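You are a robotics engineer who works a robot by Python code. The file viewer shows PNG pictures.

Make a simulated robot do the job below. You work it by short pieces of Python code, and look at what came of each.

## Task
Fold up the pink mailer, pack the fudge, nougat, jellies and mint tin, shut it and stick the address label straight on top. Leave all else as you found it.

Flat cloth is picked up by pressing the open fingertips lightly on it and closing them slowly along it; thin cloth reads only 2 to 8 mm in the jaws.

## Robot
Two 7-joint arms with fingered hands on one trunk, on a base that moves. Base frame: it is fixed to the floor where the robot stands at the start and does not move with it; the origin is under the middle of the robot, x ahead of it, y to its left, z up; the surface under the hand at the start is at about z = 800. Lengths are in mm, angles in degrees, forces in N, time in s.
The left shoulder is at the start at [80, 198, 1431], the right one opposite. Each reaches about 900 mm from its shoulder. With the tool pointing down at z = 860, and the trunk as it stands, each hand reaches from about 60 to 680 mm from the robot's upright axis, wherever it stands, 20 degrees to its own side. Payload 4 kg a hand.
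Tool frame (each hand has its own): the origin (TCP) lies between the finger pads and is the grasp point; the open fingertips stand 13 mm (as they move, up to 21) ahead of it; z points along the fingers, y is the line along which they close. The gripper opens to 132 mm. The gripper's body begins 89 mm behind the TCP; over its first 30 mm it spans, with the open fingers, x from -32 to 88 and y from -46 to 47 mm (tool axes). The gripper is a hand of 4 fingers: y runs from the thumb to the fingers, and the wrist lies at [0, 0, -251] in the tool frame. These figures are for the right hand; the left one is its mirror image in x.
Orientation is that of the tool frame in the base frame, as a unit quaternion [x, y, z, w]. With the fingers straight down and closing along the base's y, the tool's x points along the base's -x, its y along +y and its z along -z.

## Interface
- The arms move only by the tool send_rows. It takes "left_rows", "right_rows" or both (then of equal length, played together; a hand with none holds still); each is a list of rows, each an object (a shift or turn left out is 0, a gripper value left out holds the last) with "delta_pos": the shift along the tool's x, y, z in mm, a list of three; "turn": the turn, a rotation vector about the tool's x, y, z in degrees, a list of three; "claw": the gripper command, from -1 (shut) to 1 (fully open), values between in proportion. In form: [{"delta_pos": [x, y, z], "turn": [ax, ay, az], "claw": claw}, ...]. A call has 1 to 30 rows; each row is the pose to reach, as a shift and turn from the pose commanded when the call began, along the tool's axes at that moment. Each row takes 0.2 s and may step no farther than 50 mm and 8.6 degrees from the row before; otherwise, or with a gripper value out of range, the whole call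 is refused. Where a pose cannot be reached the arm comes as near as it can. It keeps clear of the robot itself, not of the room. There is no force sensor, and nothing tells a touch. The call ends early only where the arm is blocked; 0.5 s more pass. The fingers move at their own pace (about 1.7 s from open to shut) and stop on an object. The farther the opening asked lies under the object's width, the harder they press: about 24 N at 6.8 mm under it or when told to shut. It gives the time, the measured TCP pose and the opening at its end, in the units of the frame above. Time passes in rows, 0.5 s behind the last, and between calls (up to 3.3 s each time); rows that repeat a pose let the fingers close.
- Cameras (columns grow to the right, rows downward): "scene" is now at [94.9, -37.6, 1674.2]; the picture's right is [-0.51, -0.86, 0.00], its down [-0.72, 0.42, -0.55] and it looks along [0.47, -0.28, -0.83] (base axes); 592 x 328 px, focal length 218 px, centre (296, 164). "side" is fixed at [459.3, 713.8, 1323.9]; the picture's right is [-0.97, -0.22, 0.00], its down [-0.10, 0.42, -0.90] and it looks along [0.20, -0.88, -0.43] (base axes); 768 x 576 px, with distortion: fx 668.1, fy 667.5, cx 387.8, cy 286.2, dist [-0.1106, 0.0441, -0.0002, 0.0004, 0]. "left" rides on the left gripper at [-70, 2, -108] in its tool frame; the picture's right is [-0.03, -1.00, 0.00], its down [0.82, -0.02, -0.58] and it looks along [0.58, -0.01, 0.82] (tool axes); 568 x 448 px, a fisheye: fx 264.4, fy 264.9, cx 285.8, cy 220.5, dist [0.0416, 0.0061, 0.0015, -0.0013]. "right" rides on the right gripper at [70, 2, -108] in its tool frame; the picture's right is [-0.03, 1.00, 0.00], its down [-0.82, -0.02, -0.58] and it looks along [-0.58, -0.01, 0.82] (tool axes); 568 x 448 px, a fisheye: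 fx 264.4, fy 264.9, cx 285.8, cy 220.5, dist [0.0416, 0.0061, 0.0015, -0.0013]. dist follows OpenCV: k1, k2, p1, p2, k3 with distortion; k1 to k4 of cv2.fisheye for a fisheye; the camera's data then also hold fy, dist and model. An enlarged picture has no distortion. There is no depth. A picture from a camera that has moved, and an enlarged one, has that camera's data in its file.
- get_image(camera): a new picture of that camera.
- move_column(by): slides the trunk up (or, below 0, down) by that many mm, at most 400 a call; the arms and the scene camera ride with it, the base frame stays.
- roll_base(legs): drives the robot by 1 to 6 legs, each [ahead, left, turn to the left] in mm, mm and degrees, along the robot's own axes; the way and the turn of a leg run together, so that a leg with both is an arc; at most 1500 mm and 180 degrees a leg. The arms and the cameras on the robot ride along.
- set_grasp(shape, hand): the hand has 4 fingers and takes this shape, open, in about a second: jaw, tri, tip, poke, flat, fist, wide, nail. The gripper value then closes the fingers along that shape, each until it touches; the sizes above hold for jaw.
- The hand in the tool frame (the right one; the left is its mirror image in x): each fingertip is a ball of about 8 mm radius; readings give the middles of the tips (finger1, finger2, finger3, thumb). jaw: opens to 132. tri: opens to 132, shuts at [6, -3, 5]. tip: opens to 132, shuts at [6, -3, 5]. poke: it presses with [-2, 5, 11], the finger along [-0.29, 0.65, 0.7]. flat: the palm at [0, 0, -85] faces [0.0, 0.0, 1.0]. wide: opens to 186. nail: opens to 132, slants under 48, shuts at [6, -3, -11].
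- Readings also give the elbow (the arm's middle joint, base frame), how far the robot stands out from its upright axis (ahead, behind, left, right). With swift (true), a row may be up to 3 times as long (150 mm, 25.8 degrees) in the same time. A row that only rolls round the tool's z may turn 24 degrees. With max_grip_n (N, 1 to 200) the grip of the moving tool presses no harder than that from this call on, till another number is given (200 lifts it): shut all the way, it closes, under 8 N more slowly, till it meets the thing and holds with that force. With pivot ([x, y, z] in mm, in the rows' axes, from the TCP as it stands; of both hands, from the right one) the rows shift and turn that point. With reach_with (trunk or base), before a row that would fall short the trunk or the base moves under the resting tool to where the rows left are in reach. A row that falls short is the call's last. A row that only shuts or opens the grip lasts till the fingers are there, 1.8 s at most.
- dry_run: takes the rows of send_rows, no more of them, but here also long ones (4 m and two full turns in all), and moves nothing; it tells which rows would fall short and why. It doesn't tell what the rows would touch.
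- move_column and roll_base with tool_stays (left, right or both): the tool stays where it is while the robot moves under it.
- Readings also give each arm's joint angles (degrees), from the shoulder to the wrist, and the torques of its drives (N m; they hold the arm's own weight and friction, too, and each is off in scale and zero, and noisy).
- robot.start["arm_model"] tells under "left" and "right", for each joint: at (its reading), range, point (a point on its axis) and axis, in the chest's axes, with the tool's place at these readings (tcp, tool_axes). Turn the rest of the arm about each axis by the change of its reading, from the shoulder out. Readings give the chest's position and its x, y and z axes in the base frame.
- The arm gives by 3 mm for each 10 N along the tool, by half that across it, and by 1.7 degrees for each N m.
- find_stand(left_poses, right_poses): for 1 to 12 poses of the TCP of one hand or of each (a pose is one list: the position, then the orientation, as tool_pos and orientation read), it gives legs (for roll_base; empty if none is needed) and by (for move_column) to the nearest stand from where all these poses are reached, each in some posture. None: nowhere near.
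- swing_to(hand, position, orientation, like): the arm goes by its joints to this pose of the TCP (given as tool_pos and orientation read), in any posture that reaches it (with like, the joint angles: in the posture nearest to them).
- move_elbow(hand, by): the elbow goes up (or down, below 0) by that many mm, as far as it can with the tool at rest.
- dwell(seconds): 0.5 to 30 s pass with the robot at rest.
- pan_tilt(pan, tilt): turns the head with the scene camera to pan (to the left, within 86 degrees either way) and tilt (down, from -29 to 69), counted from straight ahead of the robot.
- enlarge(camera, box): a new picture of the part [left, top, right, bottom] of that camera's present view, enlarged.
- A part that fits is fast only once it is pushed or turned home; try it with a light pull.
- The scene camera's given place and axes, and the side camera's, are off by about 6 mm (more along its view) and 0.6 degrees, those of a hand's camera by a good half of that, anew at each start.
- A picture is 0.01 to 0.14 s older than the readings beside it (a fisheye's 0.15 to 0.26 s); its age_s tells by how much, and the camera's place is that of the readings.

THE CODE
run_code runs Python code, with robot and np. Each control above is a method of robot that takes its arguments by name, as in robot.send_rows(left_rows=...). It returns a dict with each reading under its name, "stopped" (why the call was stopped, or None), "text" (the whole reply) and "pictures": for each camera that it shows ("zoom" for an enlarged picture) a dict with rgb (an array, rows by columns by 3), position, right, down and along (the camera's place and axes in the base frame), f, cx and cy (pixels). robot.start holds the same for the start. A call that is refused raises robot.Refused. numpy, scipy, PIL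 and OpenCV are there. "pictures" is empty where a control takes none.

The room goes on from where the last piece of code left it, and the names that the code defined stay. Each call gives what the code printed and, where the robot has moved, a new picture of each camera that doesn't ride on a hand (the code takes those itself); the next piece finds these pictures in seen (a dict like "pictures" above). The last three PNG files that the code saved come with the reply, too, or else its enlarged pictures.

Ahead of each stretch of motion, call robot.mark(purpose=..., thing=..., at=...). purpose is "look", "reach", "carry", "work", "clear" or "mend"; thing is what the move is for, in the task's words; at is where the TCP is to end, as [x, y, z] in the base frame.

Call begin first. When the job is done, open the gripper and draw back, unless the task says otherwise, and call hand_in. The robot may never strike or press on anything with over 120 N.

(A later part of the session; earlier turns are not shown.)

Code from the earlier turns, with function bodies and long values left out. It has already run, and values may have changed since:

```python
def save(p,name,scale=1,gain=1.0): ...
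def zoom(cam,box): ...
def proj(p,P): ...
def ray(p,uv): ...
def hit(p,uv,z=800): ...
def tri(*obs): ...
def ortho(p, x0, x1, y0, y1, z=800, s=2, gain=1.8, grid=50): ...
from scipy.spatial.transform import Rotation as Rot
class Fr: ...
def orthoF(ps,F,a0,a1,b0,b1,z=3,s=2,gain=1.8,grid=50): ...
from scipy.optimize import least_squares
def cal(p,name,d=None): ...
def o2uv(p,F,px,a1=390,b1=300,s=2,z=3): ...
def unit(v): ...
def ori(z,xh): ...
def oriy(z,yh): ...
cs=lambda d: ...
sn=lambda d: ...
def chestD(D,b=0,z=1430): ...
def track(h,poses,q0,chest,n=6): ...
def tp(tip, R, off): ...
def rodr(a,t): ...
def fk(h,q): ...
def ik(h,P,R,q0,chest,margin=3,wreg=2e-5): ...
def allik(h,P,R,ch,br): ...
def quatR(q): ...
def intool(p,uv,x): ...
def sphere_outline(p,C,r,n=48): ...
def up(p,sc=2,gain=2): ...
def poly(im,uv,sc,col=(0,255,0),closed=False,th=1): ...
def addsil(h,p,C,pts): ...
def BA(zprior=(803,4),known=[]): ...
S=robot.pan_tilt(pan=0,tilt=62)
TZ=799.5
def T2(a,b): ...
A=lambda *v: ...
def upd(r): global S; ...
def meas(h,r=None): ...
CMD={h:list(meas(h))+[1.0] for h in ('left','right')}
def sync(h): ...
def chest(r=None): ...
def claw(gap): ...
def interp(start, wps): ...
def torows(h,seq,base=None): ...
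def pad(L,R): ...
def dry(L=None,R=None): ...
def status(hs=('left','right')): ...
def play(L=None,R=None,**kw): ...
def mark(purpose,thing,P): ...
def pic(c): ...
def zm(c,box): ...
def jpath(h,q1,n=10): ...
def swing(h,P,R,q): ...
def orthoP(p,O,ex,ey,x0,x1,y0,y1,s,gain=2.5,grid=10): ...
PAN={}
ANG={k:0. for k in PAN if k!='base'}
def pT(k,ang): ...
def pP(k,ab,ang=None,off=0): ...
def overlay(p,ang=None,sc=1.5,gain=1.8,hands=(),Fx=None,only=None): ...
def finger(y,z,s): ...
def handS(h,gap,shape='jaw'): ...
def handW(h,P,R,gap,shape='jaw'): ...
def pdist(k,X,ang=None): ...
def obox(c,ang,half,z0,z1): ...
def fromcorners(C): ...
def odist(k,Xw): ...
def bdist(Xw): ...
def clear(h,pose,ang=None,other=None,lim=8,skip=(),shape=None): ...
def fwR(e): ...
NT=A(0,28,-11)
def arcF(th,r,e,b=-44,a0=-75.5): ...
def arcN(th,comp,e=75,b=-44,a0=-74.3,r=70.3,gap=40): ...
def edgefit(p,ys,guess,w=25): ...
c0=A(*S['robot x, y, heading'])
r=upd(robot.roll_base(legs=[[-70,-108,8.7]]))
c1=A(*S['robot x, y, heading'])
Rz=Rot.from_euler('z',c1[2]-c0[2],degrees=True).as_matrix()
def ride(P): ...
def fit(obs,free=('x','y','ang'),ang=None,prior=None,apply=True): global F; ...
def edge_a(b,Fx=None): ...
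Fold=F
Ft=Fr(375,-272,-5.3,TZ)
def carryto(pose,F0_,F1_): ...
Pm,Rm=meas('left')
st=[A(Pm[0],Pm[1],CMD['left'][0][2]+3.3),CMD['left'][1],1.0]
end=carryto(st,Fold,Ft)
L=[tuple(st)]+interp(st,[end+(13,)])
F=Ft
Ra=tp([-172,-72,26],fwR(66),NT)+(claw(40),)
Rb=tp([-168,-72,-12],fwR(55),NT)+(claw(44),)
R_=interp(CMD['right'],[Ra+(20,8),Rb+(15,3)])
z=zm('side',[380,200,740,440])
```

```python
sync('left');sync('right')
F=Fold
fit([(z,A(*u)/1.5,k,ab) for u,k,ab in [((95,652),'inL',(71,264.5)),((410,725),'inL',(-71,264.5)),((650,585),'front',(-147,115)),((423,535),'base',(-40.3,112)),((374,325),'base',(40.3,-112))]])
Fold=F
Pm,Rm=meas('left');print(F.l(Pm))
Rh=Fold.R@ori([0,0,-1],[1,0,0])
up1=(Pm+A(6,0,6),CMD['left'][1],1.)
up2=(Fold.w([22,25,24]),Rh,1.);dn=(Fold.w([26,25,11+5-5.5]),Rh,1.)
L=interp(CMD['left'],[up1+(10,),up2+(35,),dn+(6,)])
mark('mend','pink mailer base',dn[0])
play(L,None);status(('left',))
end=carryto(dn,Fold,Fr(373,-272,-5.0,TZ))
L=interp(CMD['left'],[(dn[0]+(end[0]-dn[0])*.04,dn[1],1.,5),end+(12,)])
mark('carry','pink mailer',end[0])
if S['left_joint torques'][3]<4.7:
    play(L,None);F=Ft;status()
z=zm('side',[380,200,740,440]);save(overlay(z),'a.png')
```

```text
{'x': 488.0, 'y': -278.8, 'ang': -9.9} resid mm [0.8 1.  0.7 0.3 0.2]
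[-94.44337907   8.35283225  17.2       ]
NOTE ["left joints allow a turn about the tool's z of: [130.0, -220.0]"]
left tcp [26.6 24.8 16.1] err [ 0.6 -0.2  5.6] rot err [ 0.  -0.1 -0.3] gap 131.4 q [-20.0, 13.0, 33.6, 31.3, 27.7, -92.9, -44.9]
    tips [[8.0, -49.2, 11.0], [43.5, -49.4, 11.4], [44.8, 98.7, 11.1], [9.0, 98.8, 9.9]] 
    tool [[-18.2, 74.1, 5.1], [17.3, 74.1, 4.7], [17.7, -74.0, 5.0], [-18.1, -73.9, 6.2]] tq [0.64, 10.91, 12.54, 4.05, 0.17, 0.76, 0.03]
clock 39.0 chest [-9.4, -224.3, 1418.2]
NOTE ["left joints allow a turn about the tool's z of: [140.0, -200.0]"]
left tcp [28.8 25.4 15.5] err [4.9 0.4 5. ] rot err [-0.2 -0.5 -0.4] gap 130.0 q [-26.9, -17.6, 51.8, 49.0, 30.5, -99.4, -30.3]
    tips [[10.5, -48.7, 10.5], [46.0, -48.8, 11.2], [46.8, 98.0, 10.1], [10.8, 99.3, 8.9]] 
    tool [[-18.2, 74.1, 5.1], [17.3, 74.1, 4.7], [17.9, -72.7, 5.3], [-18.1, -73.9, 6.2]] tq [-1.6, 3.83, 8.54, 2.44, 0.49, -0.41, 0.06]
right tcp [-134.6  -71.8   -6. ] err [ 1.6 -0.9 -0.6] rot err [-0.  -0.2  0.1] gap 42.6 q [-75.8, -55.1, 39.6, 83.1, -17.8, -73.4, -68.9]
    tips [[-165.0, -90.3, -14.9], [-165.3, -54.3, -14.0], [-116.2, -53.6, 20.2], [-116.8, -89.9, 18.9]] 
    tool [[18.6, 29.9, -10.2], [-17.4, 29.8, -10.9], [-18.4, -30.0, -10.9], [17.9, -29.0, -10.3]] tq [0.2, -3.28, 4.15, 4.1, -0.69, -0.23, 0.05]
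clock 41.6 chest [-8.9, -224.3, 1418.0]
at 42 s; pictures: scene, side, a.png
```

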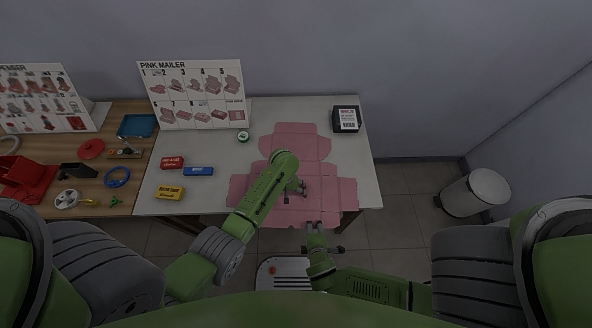

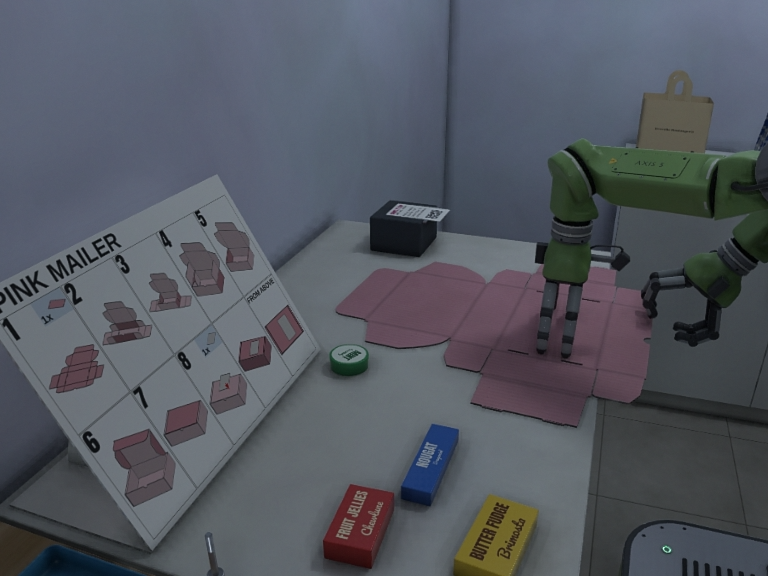

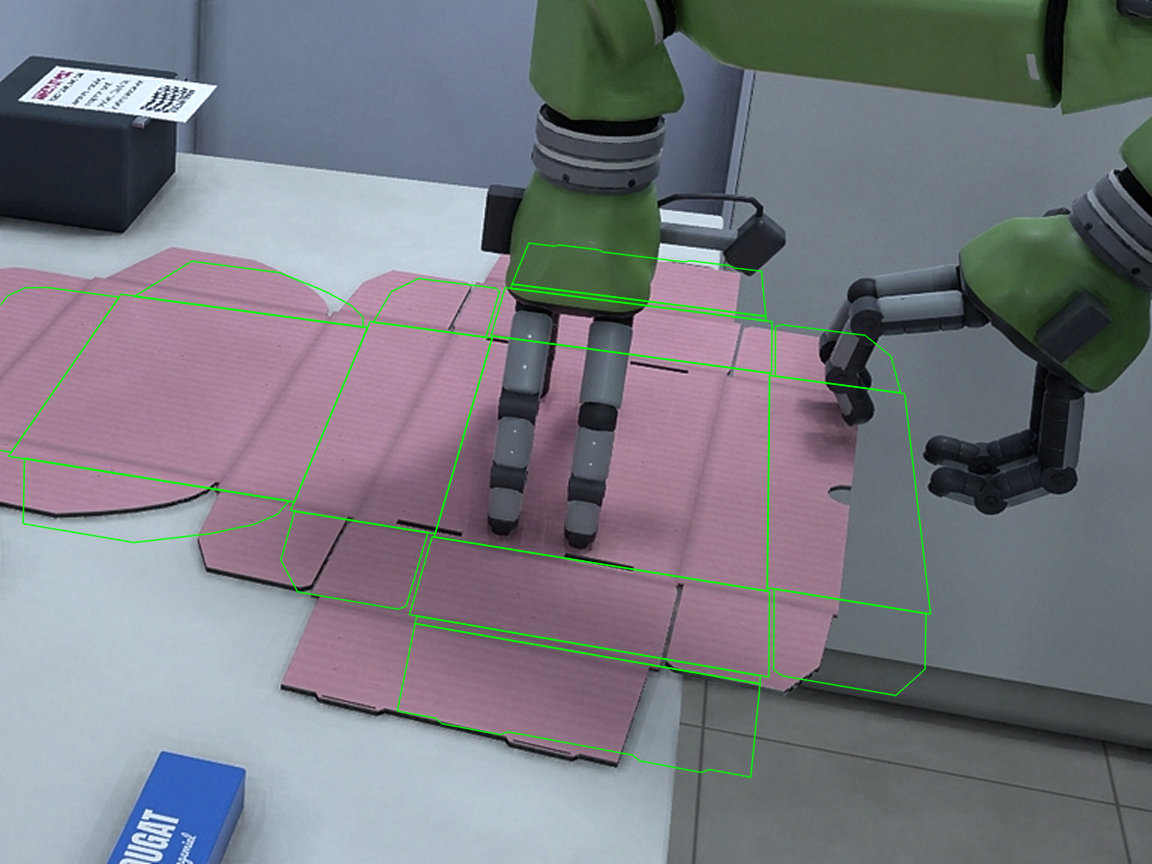

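```python
fit([(z,A(*u)/1.5,k,ab) for u,k,ab in [((281,686),'inL',(71,264.5)),((618,763),'inL',(-71,264.5)),((837,614),'front',(-147,115)),((599,560),'base',(-40.3,112)),((659,367),'base',(-40.3,-112)),((430,527),'base',(40.3,112))]])
print([round(edge_a(b),1) for b in (-250,-75,0,250)]);status()
HLp=tuple(CMD['left'])
NT44=A(0,30,-11)
def fwpose(th,r,e,b=-72,o=11.5,gap=44):
    tipc=A(-76.5-r*cs(th)-o*sn(th),b,3+r*sn(th)-o*cs(th))
    return tp(tipc,fwR(e),NT44)+(claw(gap),)
plan=[(-4,75,55),(-3,58,56),(10,57,58),(25,57,62),(40,57,66),(55,57,68),(70,57,68),(85,57,66),(98,57,62),(110,57,58),(120,57,55)]
for th,r,e in plan:
    p=fwpose(th,r,e);print(th,F.l(p[0]).round(0),clear('right',p,dict(ANG,front=max(th,0)),other=HLp,skip=('table',)),clear('left',HLp,dict(ANG,front=max(th,0)),skip=('table','base')))
dry(None,interp(CMD['right'],[fwpose(*q)+(20,) for q in plan]))
```

```text
{'x': 406.3, 'y': -272.9, 'ang': -9.6} resid mm [1.  0.5 0.3 1.1 0.1 0.7]
[np.float64(-58.6), np.float64(-70.2), np.float64(-75.1), np.float64(-91.7)]
left tcp [-4.2 23.1 15.5] err [4.9 0.8 5. ] rot err [-0.2 -0.5 -0.4] gap 130.0 q [-26.9, -17.6, 51.8, 49.0, 30.5, -99.4, -30.3]
    tips [[-16.9, -52.2, 10.5], [18.5, -49.6, 11.2], [8.4, 96.9, 10.1], [-27.6, 95.5, 8.9]] 
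    tool [[-18.2, 74.1, 5.1], [17.3, 74.1, 4.7], [17.9, -72.7, 5.3], [-18.1, -73.9, 6.2]] tq [-1.6, 3.83, 8.54, 2.44, 0.49, -0.41, 0.06]
right tcp [-160.  -86.   -6.] err [ 1.6 -0.7 -0.6] rot err [-0.  -0.2  0.1] gap 42.6 q [-75.8, -55.1, 39.6, 83.1, -17.8, -73.4, -68.9]
    tips [[-188.9, -106.7, -14.9], [-191.8, -70.8, -14.0], [-143.0, -66.5, 20.2], [-140.8, -102.7, 18.9]] 
    tool [[18.6, 29.9, -10.2], [-17.4, 29.8, -10.9], [-18.4, -30.0, -10.9], [17.9, -29.0, -10.3]] tq [0.2, -3.28, 4.15, 4.1, -0.69, -0.23, 0.05]
clock 41.6 chest [-8.9, -224.3, 1418.0]
-4 [-120.  -72.   -6.] {'front': (6.1, '+tip')} {}
-3 [-103.  -72.   -4.] {'front': (3.5, '+tip')} {}
10 [-103.  -72.    8.] {'front': (0.5, '+tip')} {}
25 [-101.  -72.   21.] {'front': (0.5, '+tip')} {}
40 [-96. -72.  33.] {'front': (0.5, '+tip'), 'hand': (22.8, '-d', '+m')} {}
55 [-87. -72.  44.] {'front': (0.5, '+tip'), 'hand': (17.7, '-d', '+p')} {}
70 [-75. -72.  54.] {'front': (0.5, '+tip'), 'hand': (15.4, '-d', '+p')} {}
85 [-61. -72.  61.] {'front': (0.5, '+tip'), 'hand': (12.8, '-tip', '+p')} {}
98 [-48. -72.  65.] {'front': (0.5, '+tip'), 'hand': (12.3, '-tip', '+p')} {}
110 [-37. -72.  67.] {'front': (0.5, '+tip'), 'hand': (14.4, '-tip', '+p')} {}
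120 [-27. -72.  66.] {'front': (0.5, '+tip'), 'hand': (17.0, '-tip', '+p')} {'front': (0.8, '-p')}
every row is in reach
right fingertips at the last pose, as now bent (base frame): [[335.0, -352.0, 858.0], [341.0, -317.0, 857.0], [389.0, -324.0, 892.0], [383.0, -360.0, 891.0]]
at 42 s; pictures: scene, side
```

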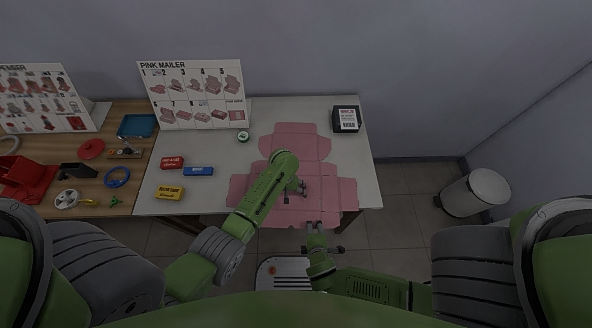

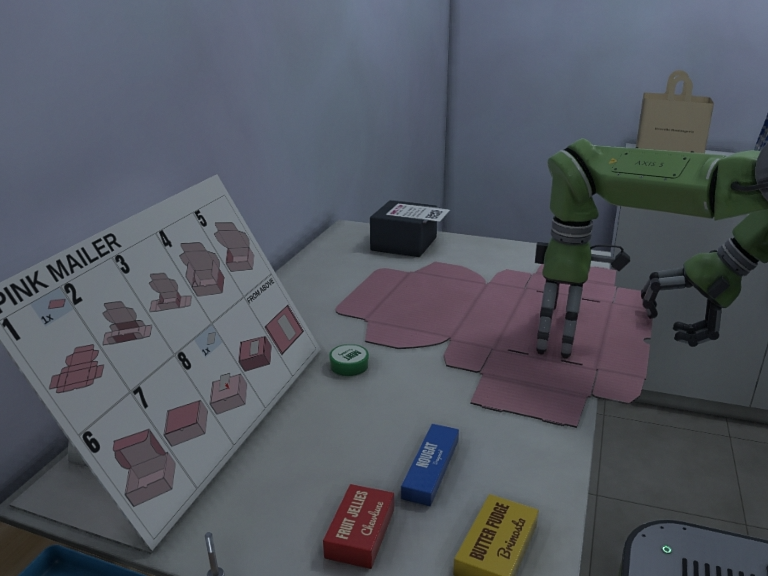

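```python
plan=[(-4,75,55),(-2,58,56),(10,57,58),(23,57,61),(36,57,64),(49,57,67),(62,57,68),(75,57,68),(87,57,66),(98,57,62),(108,57,59),(116,57,57)]
seq=interp(CMD['right'],[fwpose(*q)+(22,) for q in plan])
mark('work','pink mailer front wall',seq[-1][0])
play(None,seq);status()
z1=zm('side',[520,230,768,416]);save(overlay(z1,dict(ANG,front=116)),'a.png')
```

```text
NOTE ["right joints allow a turn about the tool's z of: [280.0, -60.0]"]
left tcp [-5.2 22.5 15.7] err [3.8 0.2 5.2] rot err [-0.1 -0.4 -0. ] gap 132.0 q [-27.0, -17.4, 51.8, 48.8, 30.5, -99.6, -30.0]
    tips [[-17.8, -53.1, 9.8], [18.8, -50.9, 11.5], [6.5, 97.6, 9.8], [-28.8, 92.7, 10.5]] 
    tool [[-18.5, 74.4, 5.9], [18.2, 75.1, 4.4], [17.6, -73.9, 5.9], [-18.0, -71.8, 5.0]] tq [-0.83, 2.96, 7.26, 1.75, 0.22, -0.75, -0.05]
right tcp [-31.6 -72.   67.7] err [-0.9  0.   1.3] rot err [-0.2  0.   0.5] gap 42.6 q [-39.2, -48.0, 49.0, 84.5, -3.8, -72.5, -112.2]
    tips [[-60.7, -89.6, 63.4], [-62.5, -54.8, 61.4], [-12.6, -53.3, 93.1], [-12.2, -89.6, 92.7]] 
    tool [[17.3, 26.9, -12.3], [-17.5, 29.2, -11.5], [-18.4, -30.0, -10.9], [17.9, -29.7, -10.4]] tq [0.66, 2.7, 7.07, 5.13, -1.37, 0.3, 0.13]
clock 44.9 chest [-9.3, -224.1, 1418.1]
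at 45 s; pictures: scene, side, a.png
```

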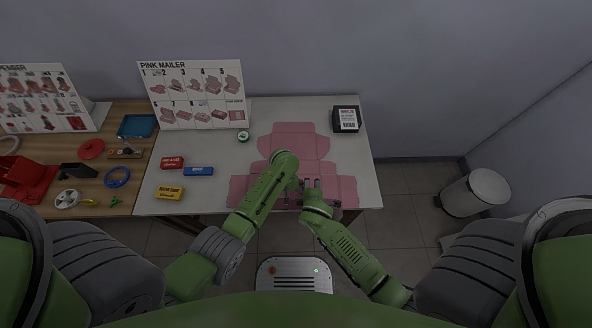

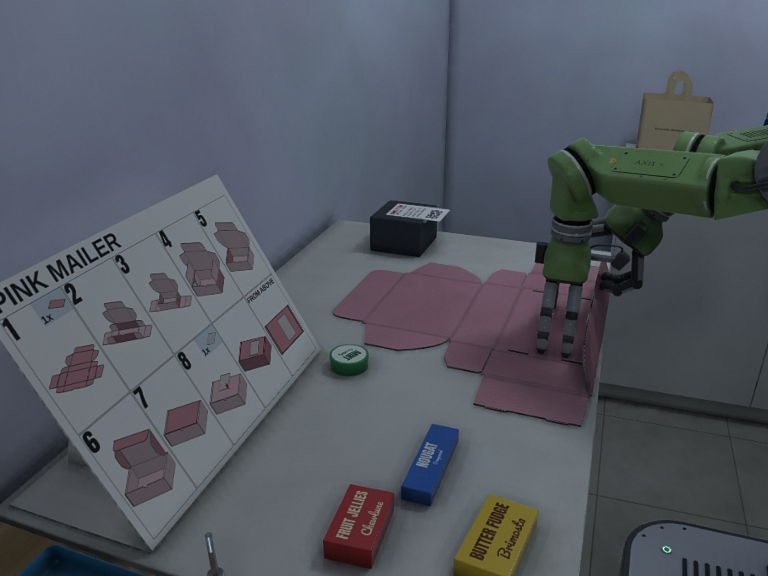

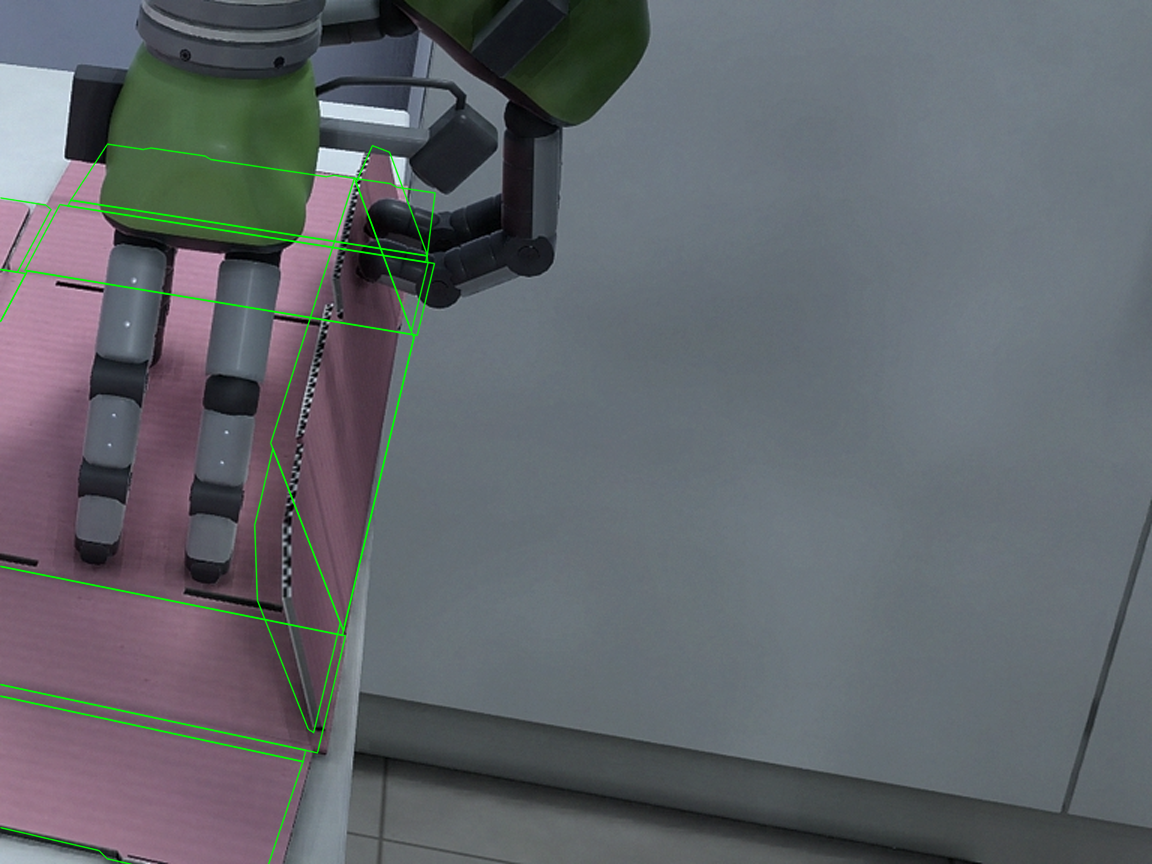

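```python
zz=zm('side',[440,290,640,440]);save(overlay(zz,dict(ANG,front=108)),'a.png')
Fsave=F
back=interp(CMD['right'],[fwpose(100,57,60)+(20,),fwpose(85,58,63)+(20,),fwpose(68,59,66)+(20,)])
mark('clear','pink mailer front wall',back[-1][0])
play(None,back);status()
z2=zm('side',[440,290,640,440]);save(overlay(z2,dict(ANG,front=90)),'b.png')
save(pic('right'),'c.png',2,1.8)
```

```text
NOTE ["right joints allow a turn about the tool's z of: [280.0, -60.0]"]
left tcp [-5.6 22.1 14.9] err [ 3.5 -0.2  4.4] rot err [-0.1 -0.4 -0.2] gap 129.7 q [-27.0, -17.6, 51.7, 48.9, 30.4, -99.5, -30.1]
    tips [[-18.1, -52.4, 10.6], [18.5, -50.0, 11.0], [7.1, 98.4, 10.1], [-29.8, 95.0, 9.8]] 
    tool [[-18.2, 73.4, 4.3], [18.4, 73.8, 4.1], [18.5, -75.1, 4.8], [-18.6, -74.5, 4.9]] tq [-0.1, 2.72, 8.43, 2.69, 0.14, -0.56, -0.09]
right tcp [-78.2 -72.9  55.3] err [-0.8 -0.9 -0.2] rot err [-0.  -0.4  0.4] gap 42.1 q [-41.8, -51.7, 51.8, 85.2, 5.2, -80.7, -109.4]
    tips [[-110.1, -91.3, 53.0], [-108.8, -55.3, 52.5], [-55.5, -54.4, 77.6], [-55.3, -90.7, 77.0]] 
    tool [[18.1, 30.1, -11.1], [-17.9, 28.9, -10.0], [-18.4, -30.0, -10.9], [17.9, -29.7, -10.4]] tq [0.7, 1.6, 6.6, 4.5, -0.35, 0.08, -0.03]
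clock 46.0 chest [-8.0, -224.5, 1418.1]
at 46 s; pictures: scene, side, a.png, b.png, c.png
```

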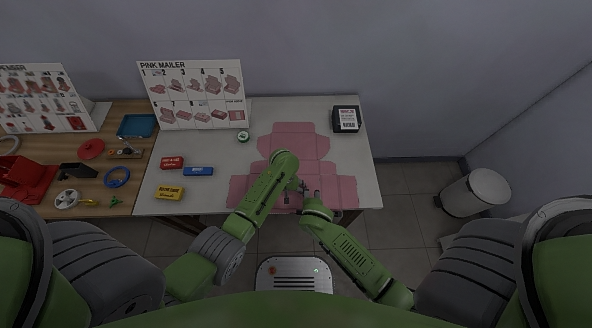

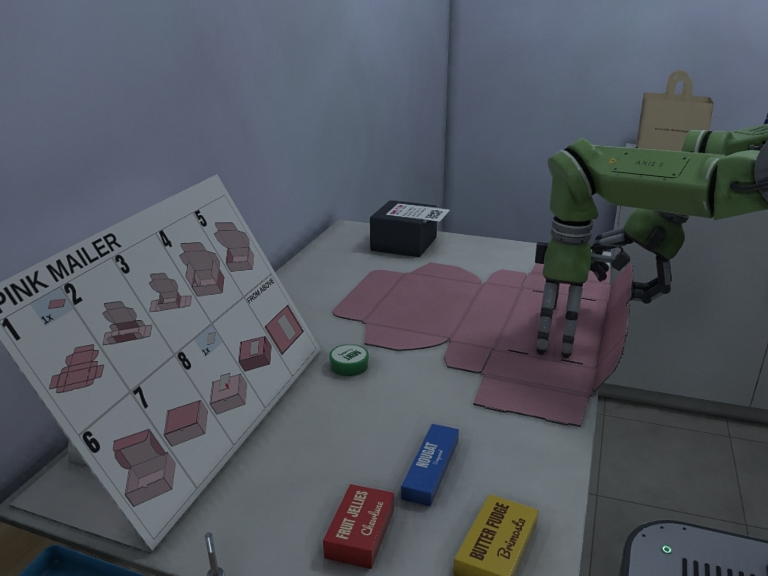

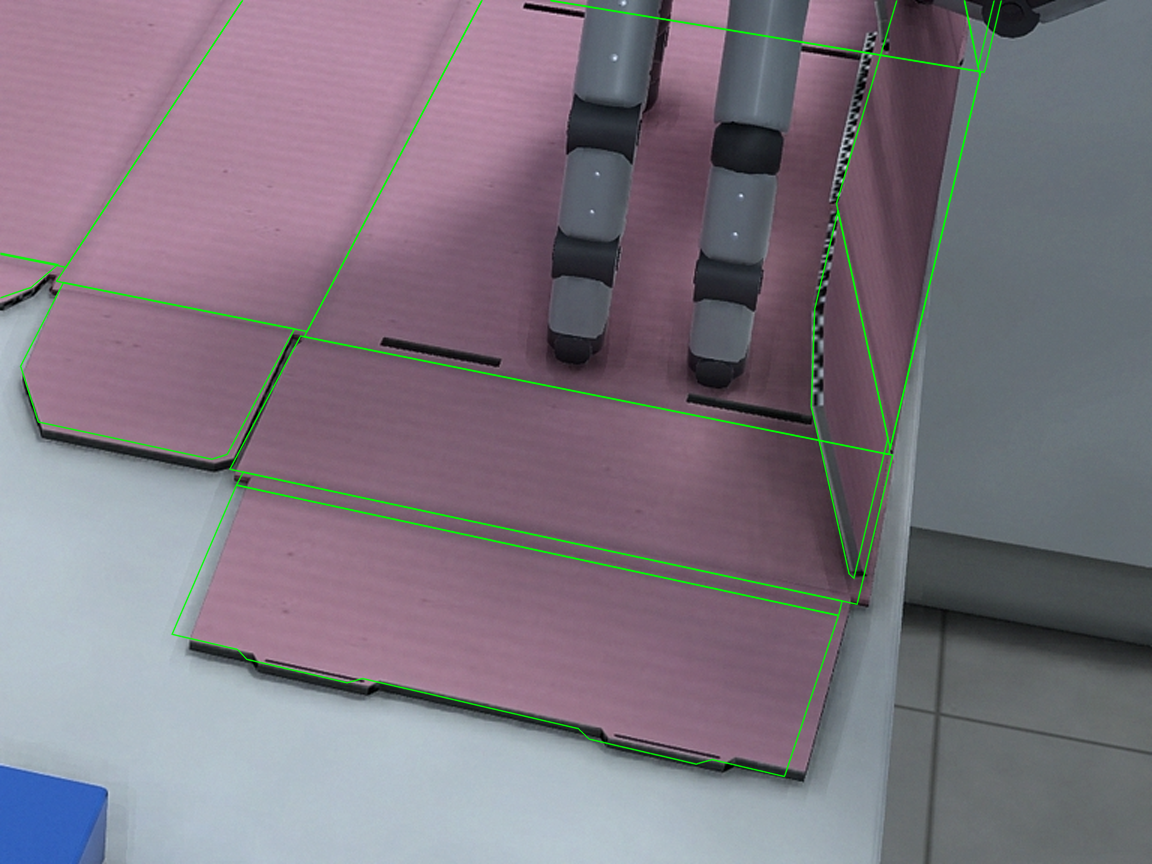

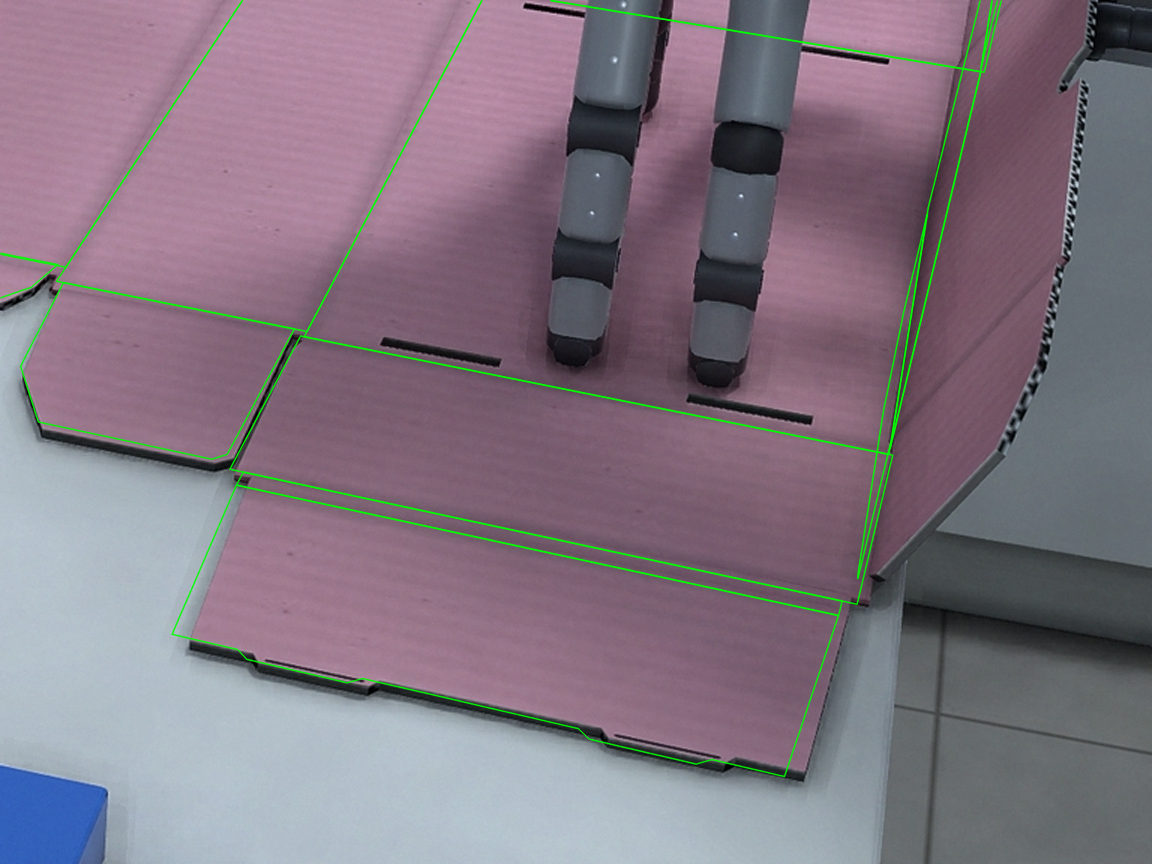

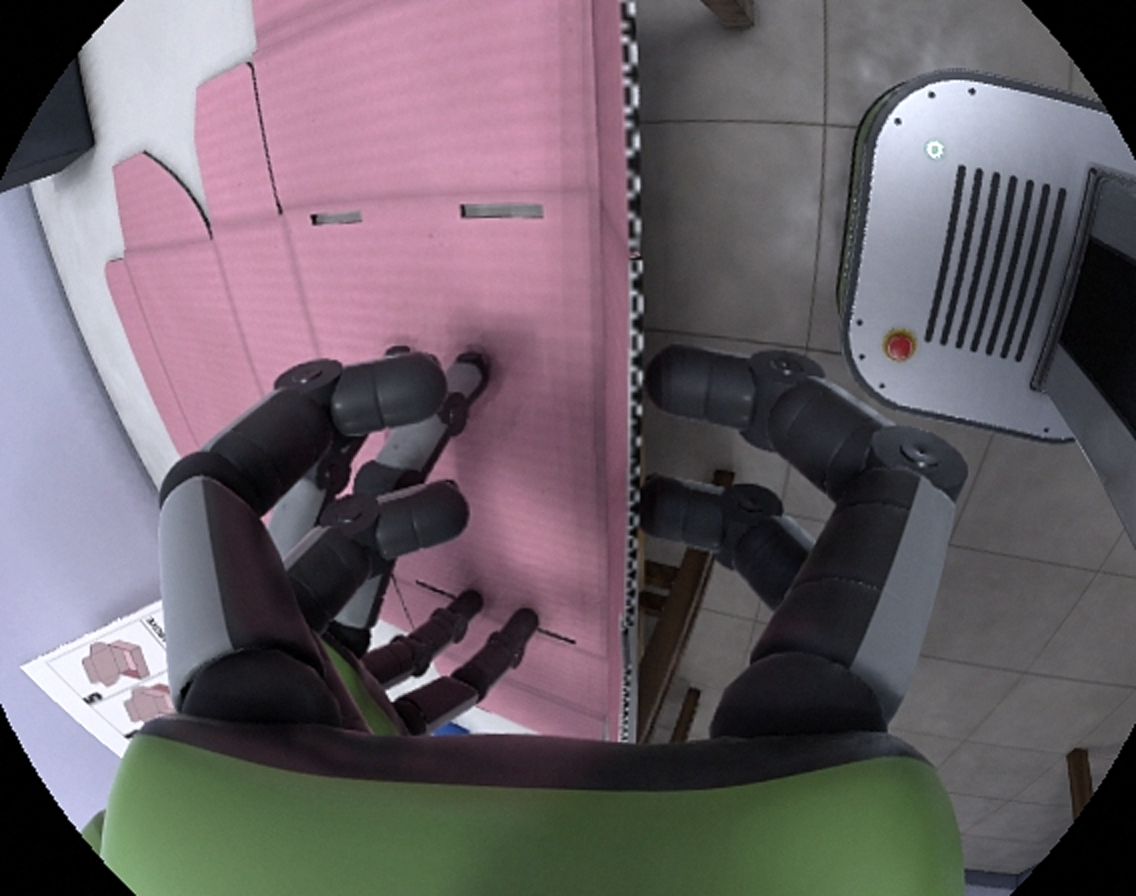

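```python
base_obs=[(z2,A(*u)/1.5,k,ab) for u,k,ab in [((189,644),'inL',(71,264.5)),((805,773),'inL',(-71,264.5)),((750,409),'base',(-40.3,112)),((441,351),'base',(40.3,112)),((846,54),'base',(-40.3,-112))]]
fit(base_obs)
fit([(zz,A(812,404)/1.5,'efL',(-129,186.7)),(zz,A(866,33)/1.5,'front',(-147,11))],free=('front',),ang=dict(ANG,front=108))
fit([(z2,A(1001,450)/1.5,'efL',(-129,186.7)),(z2,A(1081,82)/1.5,'front',(-147,11)),(z2,A(1059,262)/1.5,'front',(-147,115))],free=('front',),ang=dict(ANG,front=65))
P,R=meas('right');T=F.l(P+np.array(S['right_fingertips'])@R.T);print(pdist('front',T)-8)
save(zm('right',[280,150,400,290]),'a.png',1.8,2)
save(overlay(zm('side',[570,230,700,340])),'b.png')
```

```text
{'x': 408.1, 'y': -274.2, 'ang': -8.3} resid mm [1.2 0.3 0.6 1.  0.8]
{'front': 111.1} resid mm [0.5 0.3]
{'front': 62.6} resid mm [0.8 2.  2.5]
[-0.77834941 -2.38824962 42.25436615 41.45418465]
at 46 s; pictures: a.png, b.png
```

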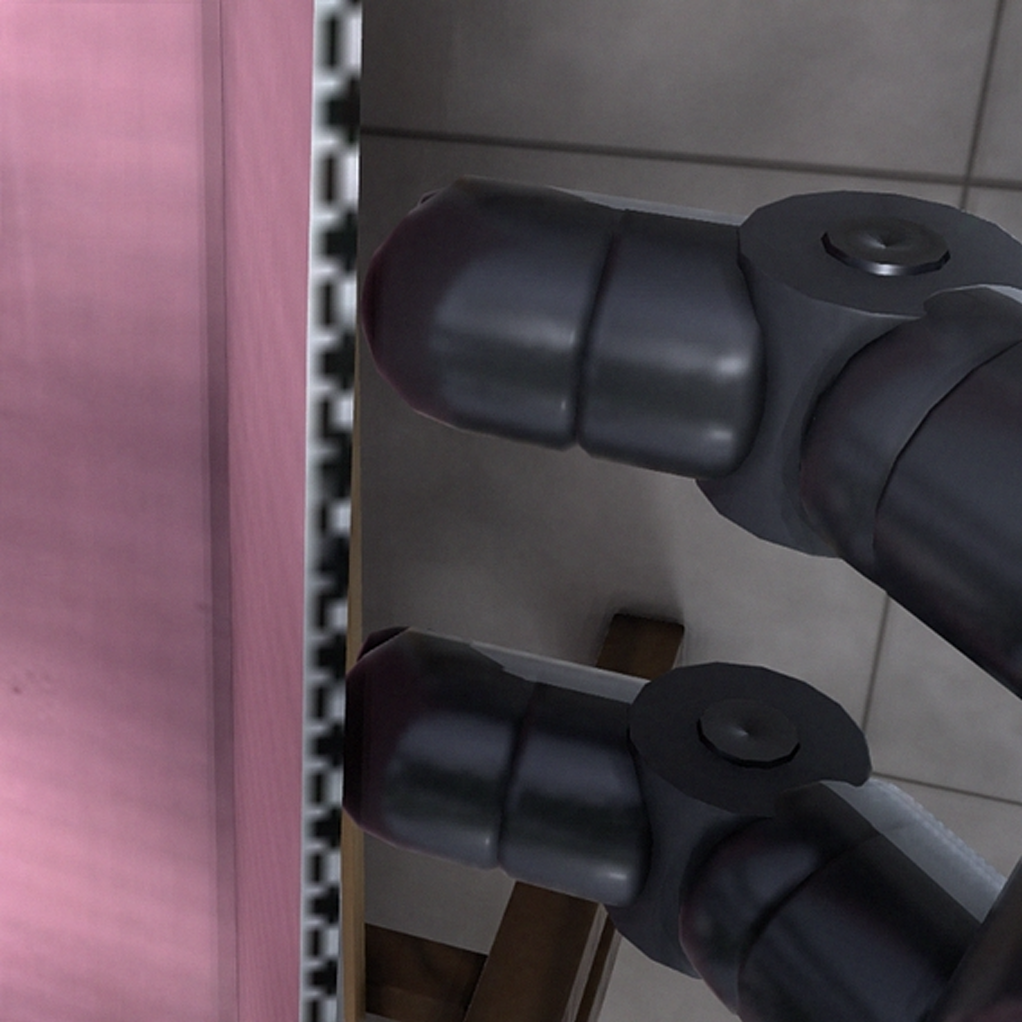

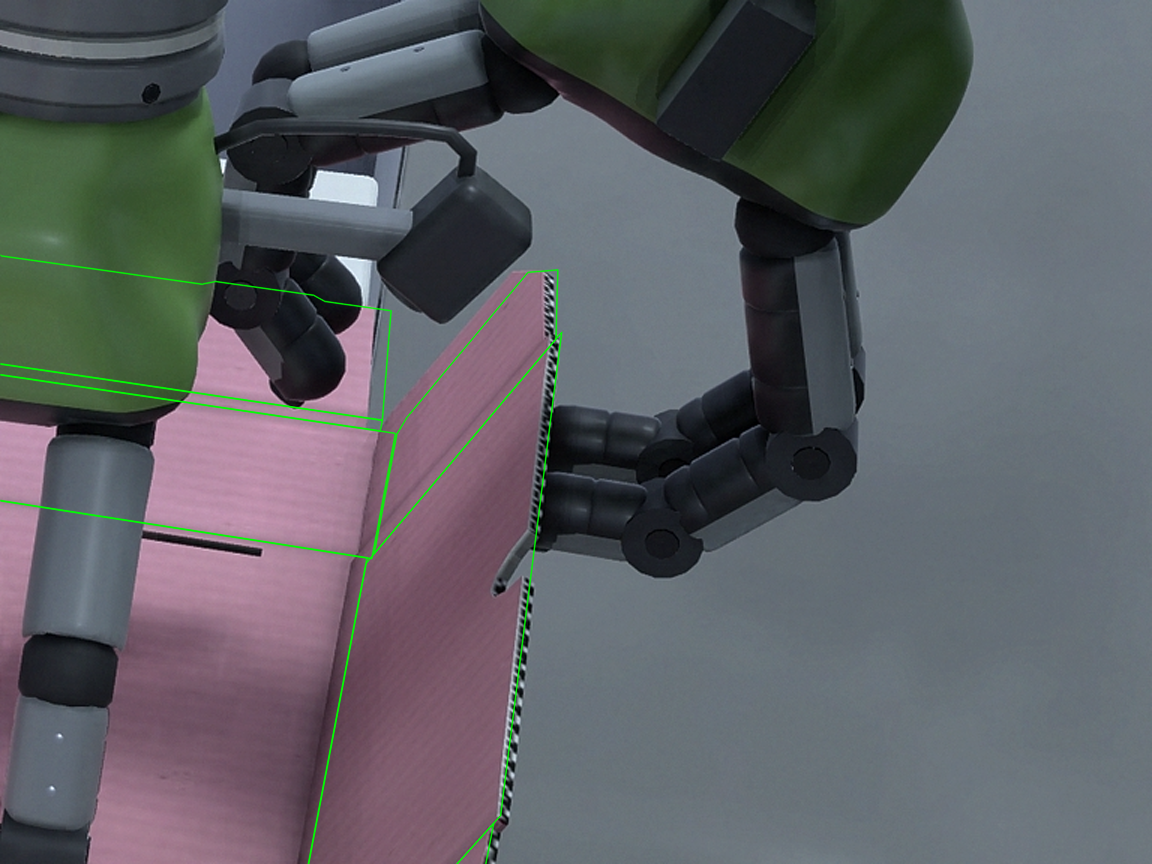

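```python
Pc=CMD['left'][0];Rv=F.R@ori([0,0,-1],[1,0,0])
up1=(A(Pc[0]+4,Pc[1],TZ+22),CMD['left'][1],1.)
up2=(F.w([26,31,23]),Rv,1.);dn=(F.w([31,32,11+5-6.5]),Rv,1.)
L=interp(CMD['left'],[up1+(12,),up2+(20,),dn+(7,)])
R_=interp(CMD['right'],[fwpose(52,59,66,b=-80)+(8,)])
mark('reach','pink mailer base',dn[0])
play(L,R_);status()
z2=zm('side',[470,250,700,440]);save(overlay(z2),'a.png')
```

```text
NOTE ["left joints allow a turn about the tool's z of: [130.0, -210.0]", "right joints allow a turn about the tool's z of: [280.0, -60.0]"]
left tcp [31.6 31.4 14.4] err [ 0.6 -0.6  4.9] rot err [ 0.   0.  -0.2] gap 131.8 q [-23.5, -8.4, 47.3, 43.2, 30.3, -98.7, -37.3]
    tips [[13.1, -41.9, 10.1], [49.7, -42.5, 10.3], [50.3, 106.4, 9.6], [12.5, 105.3, 9.6]] 
    tool [[-18.2, 73.4, 4.3], [18.4, 73.8, 4.1], [18.5, -75.1, 4.8], [-19.3, -73.8, 4.8]] tq [0.56, 7.99, 11.16, 3.5, -0.14, 0.64, 0.08]
right tcp [-91.  -80.7  42.2] err [-1.  -0.7 -2.4] rot err [-0.1 -0.1  0.1] gap 42.5 q [-40.3, -52.8, 50.1, 85.5, 4.5, -77.2, -112.3]
    tips [[-123.0, -98.9, 40.1], [-122.7, -63.2, 38.9], [-68.1, -62.3, 64.4], [-68.1, -98.6, 63.8]] 
    tool [[18.1, 30.1, -11.1], [-17.6, 30.3, -10.0], [-18.4, -30.0, -10.9], [17.9, -29.7, -10.4]] tq [0.18, 0.0, 5.97, 4.52, -0.41, 0.07, 0.08]
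clock 48.6 chest [-10.3, -223.6, 1416.5]
at 49 s; pictures: scene, side, a.png
```

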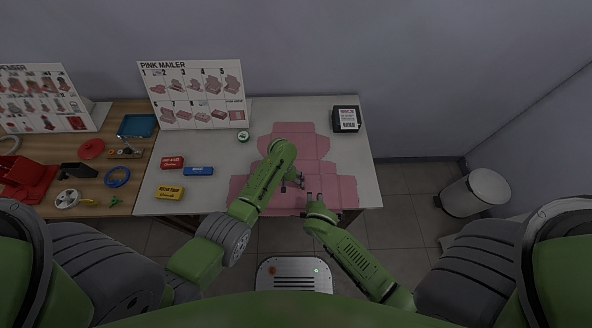

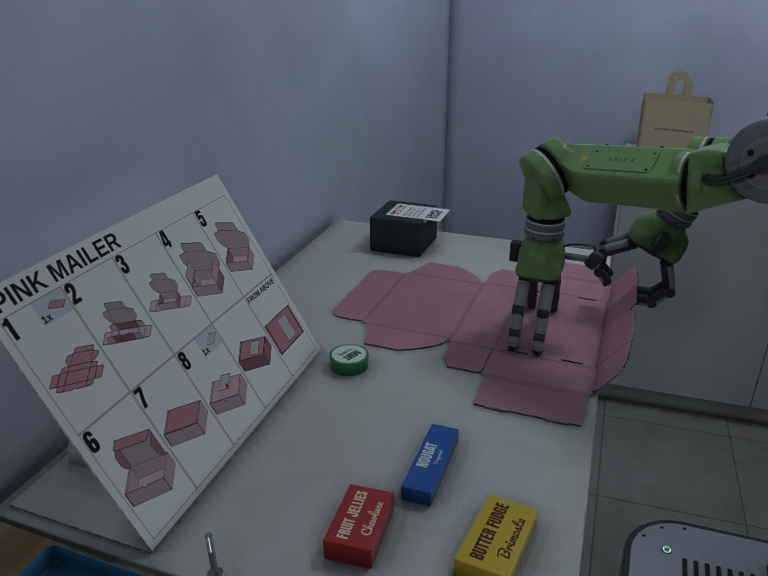

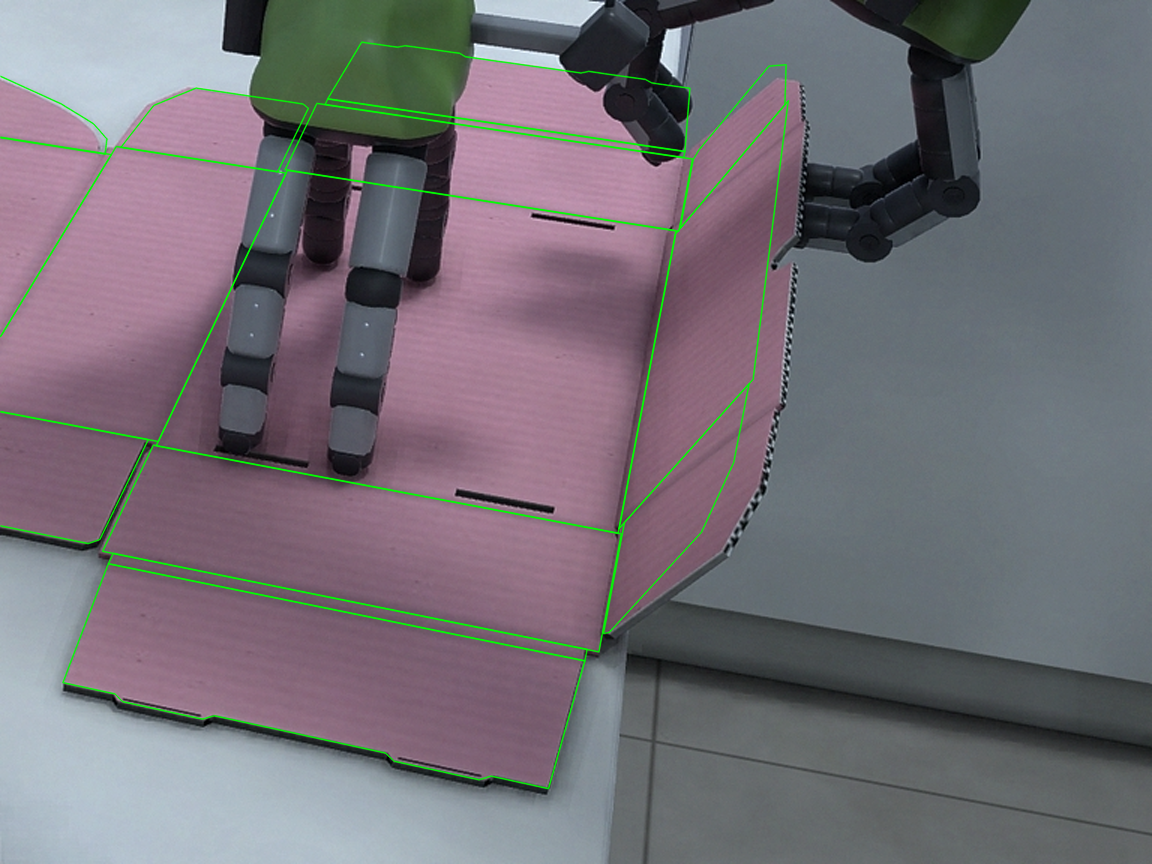

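```python
fit([(z2,A(724,551)/1.5,'efL',(-129,186.7)),(z2,A(793,264)/1.5,'front',(-147,11)),(z2,A(778,406)/1.5,'front',(-147,115))],free=('front',))
P,R=meas('right');T=F.l(P+np.array(S['right_fingertips'])@R.T);print(pdist('front',T)-8)
save(overlay(zm('right',[250,130,400,310]),sc=1.8,gain=2.5,only=['front']),'a.png')
save(zm('side',[600,255,680,325]),'b.png',1.5,2.5)
```

```text
{'front': 53.4} resid mm [0.4 2.1 2.1]
[ 4.22251179  4.70823309 35.35494632 35.00697295]
at 49 s; pictures: a.png, b.png
```

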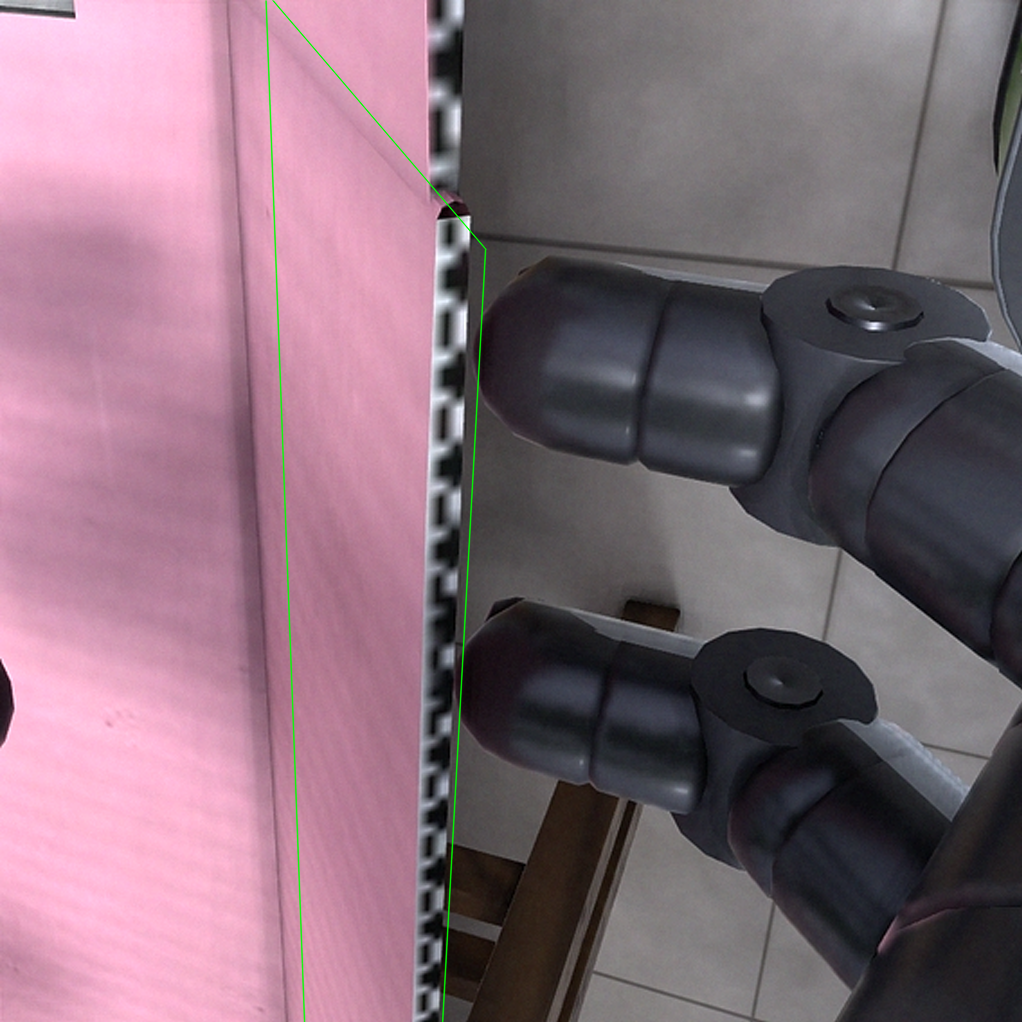

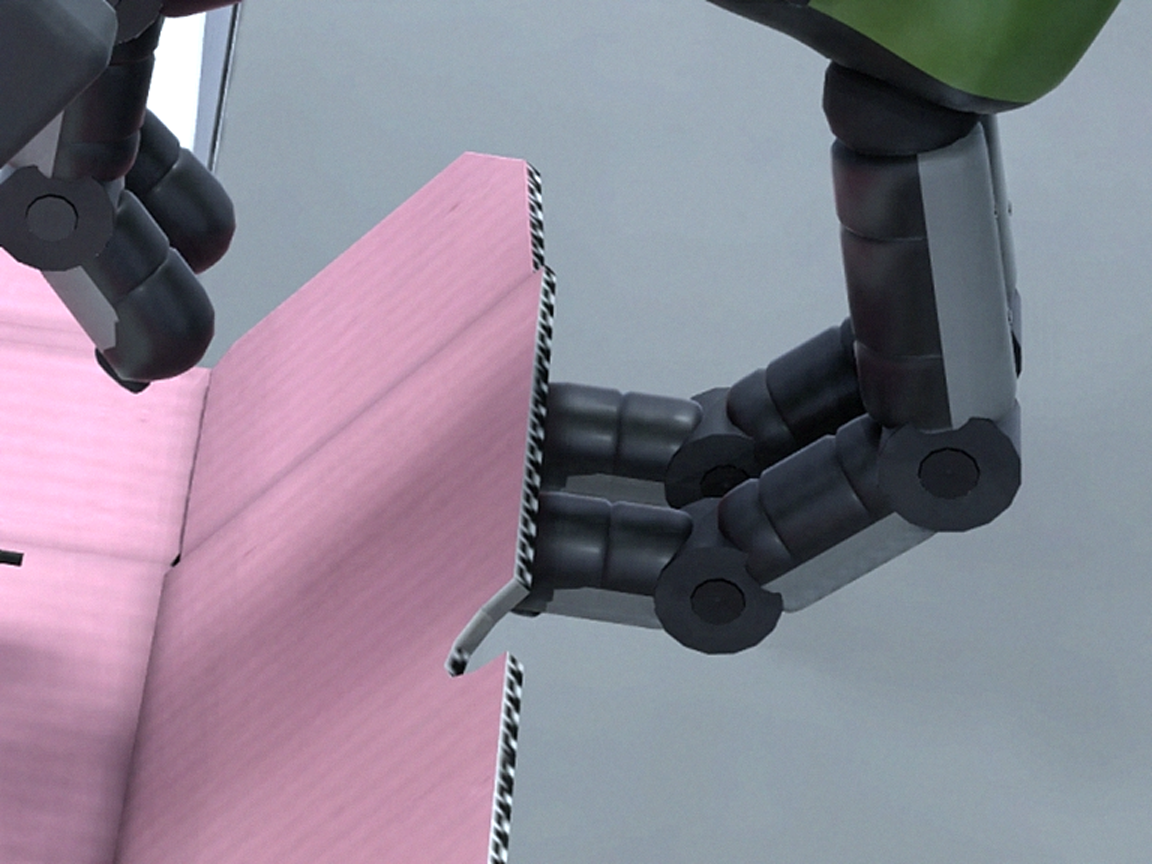

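```python
HZ=1.5
def pT(k,ang):
    par,hp,d,_=PAN[k]
    if par is None: return np.eye(3),np.zeros(3)
    R0,t0=pT(par,ang);ax=np.cross([d[0],d[1],0],[0,0,1.]);Rh=rodr(ax,np.radians(ang[k]));p=A(hp[0],hp[1],HZ)
    return R0@Rh,t0+R0@(p-Rh@p)
zr=zm('right',[250,130,400,310])
ob=[(z2,A(724,551)/1.5,'efL',(-129,186.7)),(z2,A(793,264)/1.5,'front',(-147,11)),(z2,A(778,406)/1.5,'front',(-147,115)),(zr,A(438,218)/1.8,'front',(-147,-115)),
 (z2,A(64,686)/1.5,'inL',(71,264.5)),(z2,A(549,789)/1.5,'inL',(-71,264.5)),(z2,A(505,501)/1.5,'base',(-40.3,112)),(z2,A(573,220)/1.5,'base',(-40.3,-112))]
fit(ob,free=('x','y','ang','front'))
HLp=tuple(CMD['left'])
def fwpose(th,r,e,b=-80,o=10.3,gap=44):
    tipc=A(-76.5-r*cs(th)-o*sn(th),b,HZ+r*sn(th)-o*cs(th))
    return tp(tipc,fwR(e),NT44)+(claw(gap),)
plan=[(66,58,66),(82,58,66),(98,58,65),(112,57,65),(125,56,66),(136,55,68),(144,55,70),(149,55,71)]
for th,r,e in plan:
    p=fwpose(th,r,e);print(th,F.l(p[0]).round(0),clear('right',p,dict(ANG,front=th),other=HLp,skip=('table',)),clear('left',HLp,dict(ANG,front=th),skip=('table','base')))
```

```text
{'x': 410.0, 'y': -274.2, 'ang': -7.7, 'front': 52.0} resid mm [0.6 0.8 0.7 1.1 0.4 0.6 0.5 0.7]
66 [-78. -80.  52.] {'front': (0.8, '+tip')} {'outL': (4.5, '-tip')}
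82 [-63. -80.  60.] {'front': (0.8, '+tip')} {'outL': (4.5, '-tip')}
98 [-47. -80.  63.] {'front': (0.8, '+tip')} {'outL': (4.5, '-tip')}
112 [-33. -80.  61.] {'front': (0.8, '+tip')} {'outL': (4.5, '-tip')}
125 [-21. -80.  55.] {'front': (0.8, '+tip'), 'hand': (22.2, '-tip', '+m')} {'outL': (4.5, '-tip')}
136 [-12. -80.  48.] {'front': (0.8, '+tip'), 'hand': (18.0, '-tip', '+m')} {'outL': (4.5, '-tip')}
144 [ -6. -80.  42.] {'front': (0.8, '+tip'), 'hand': (16.8, '-tip', '+m')} {'outL': (4.5, '-tip')}
149 [ -3. -80.  38.] {'front': (0.8, '+tip'), 'hand': (16.6, '-tip', '+m')} {'outL': (4.5, '-tip')}
at 49 s; pictures: 133_zoom.png
```

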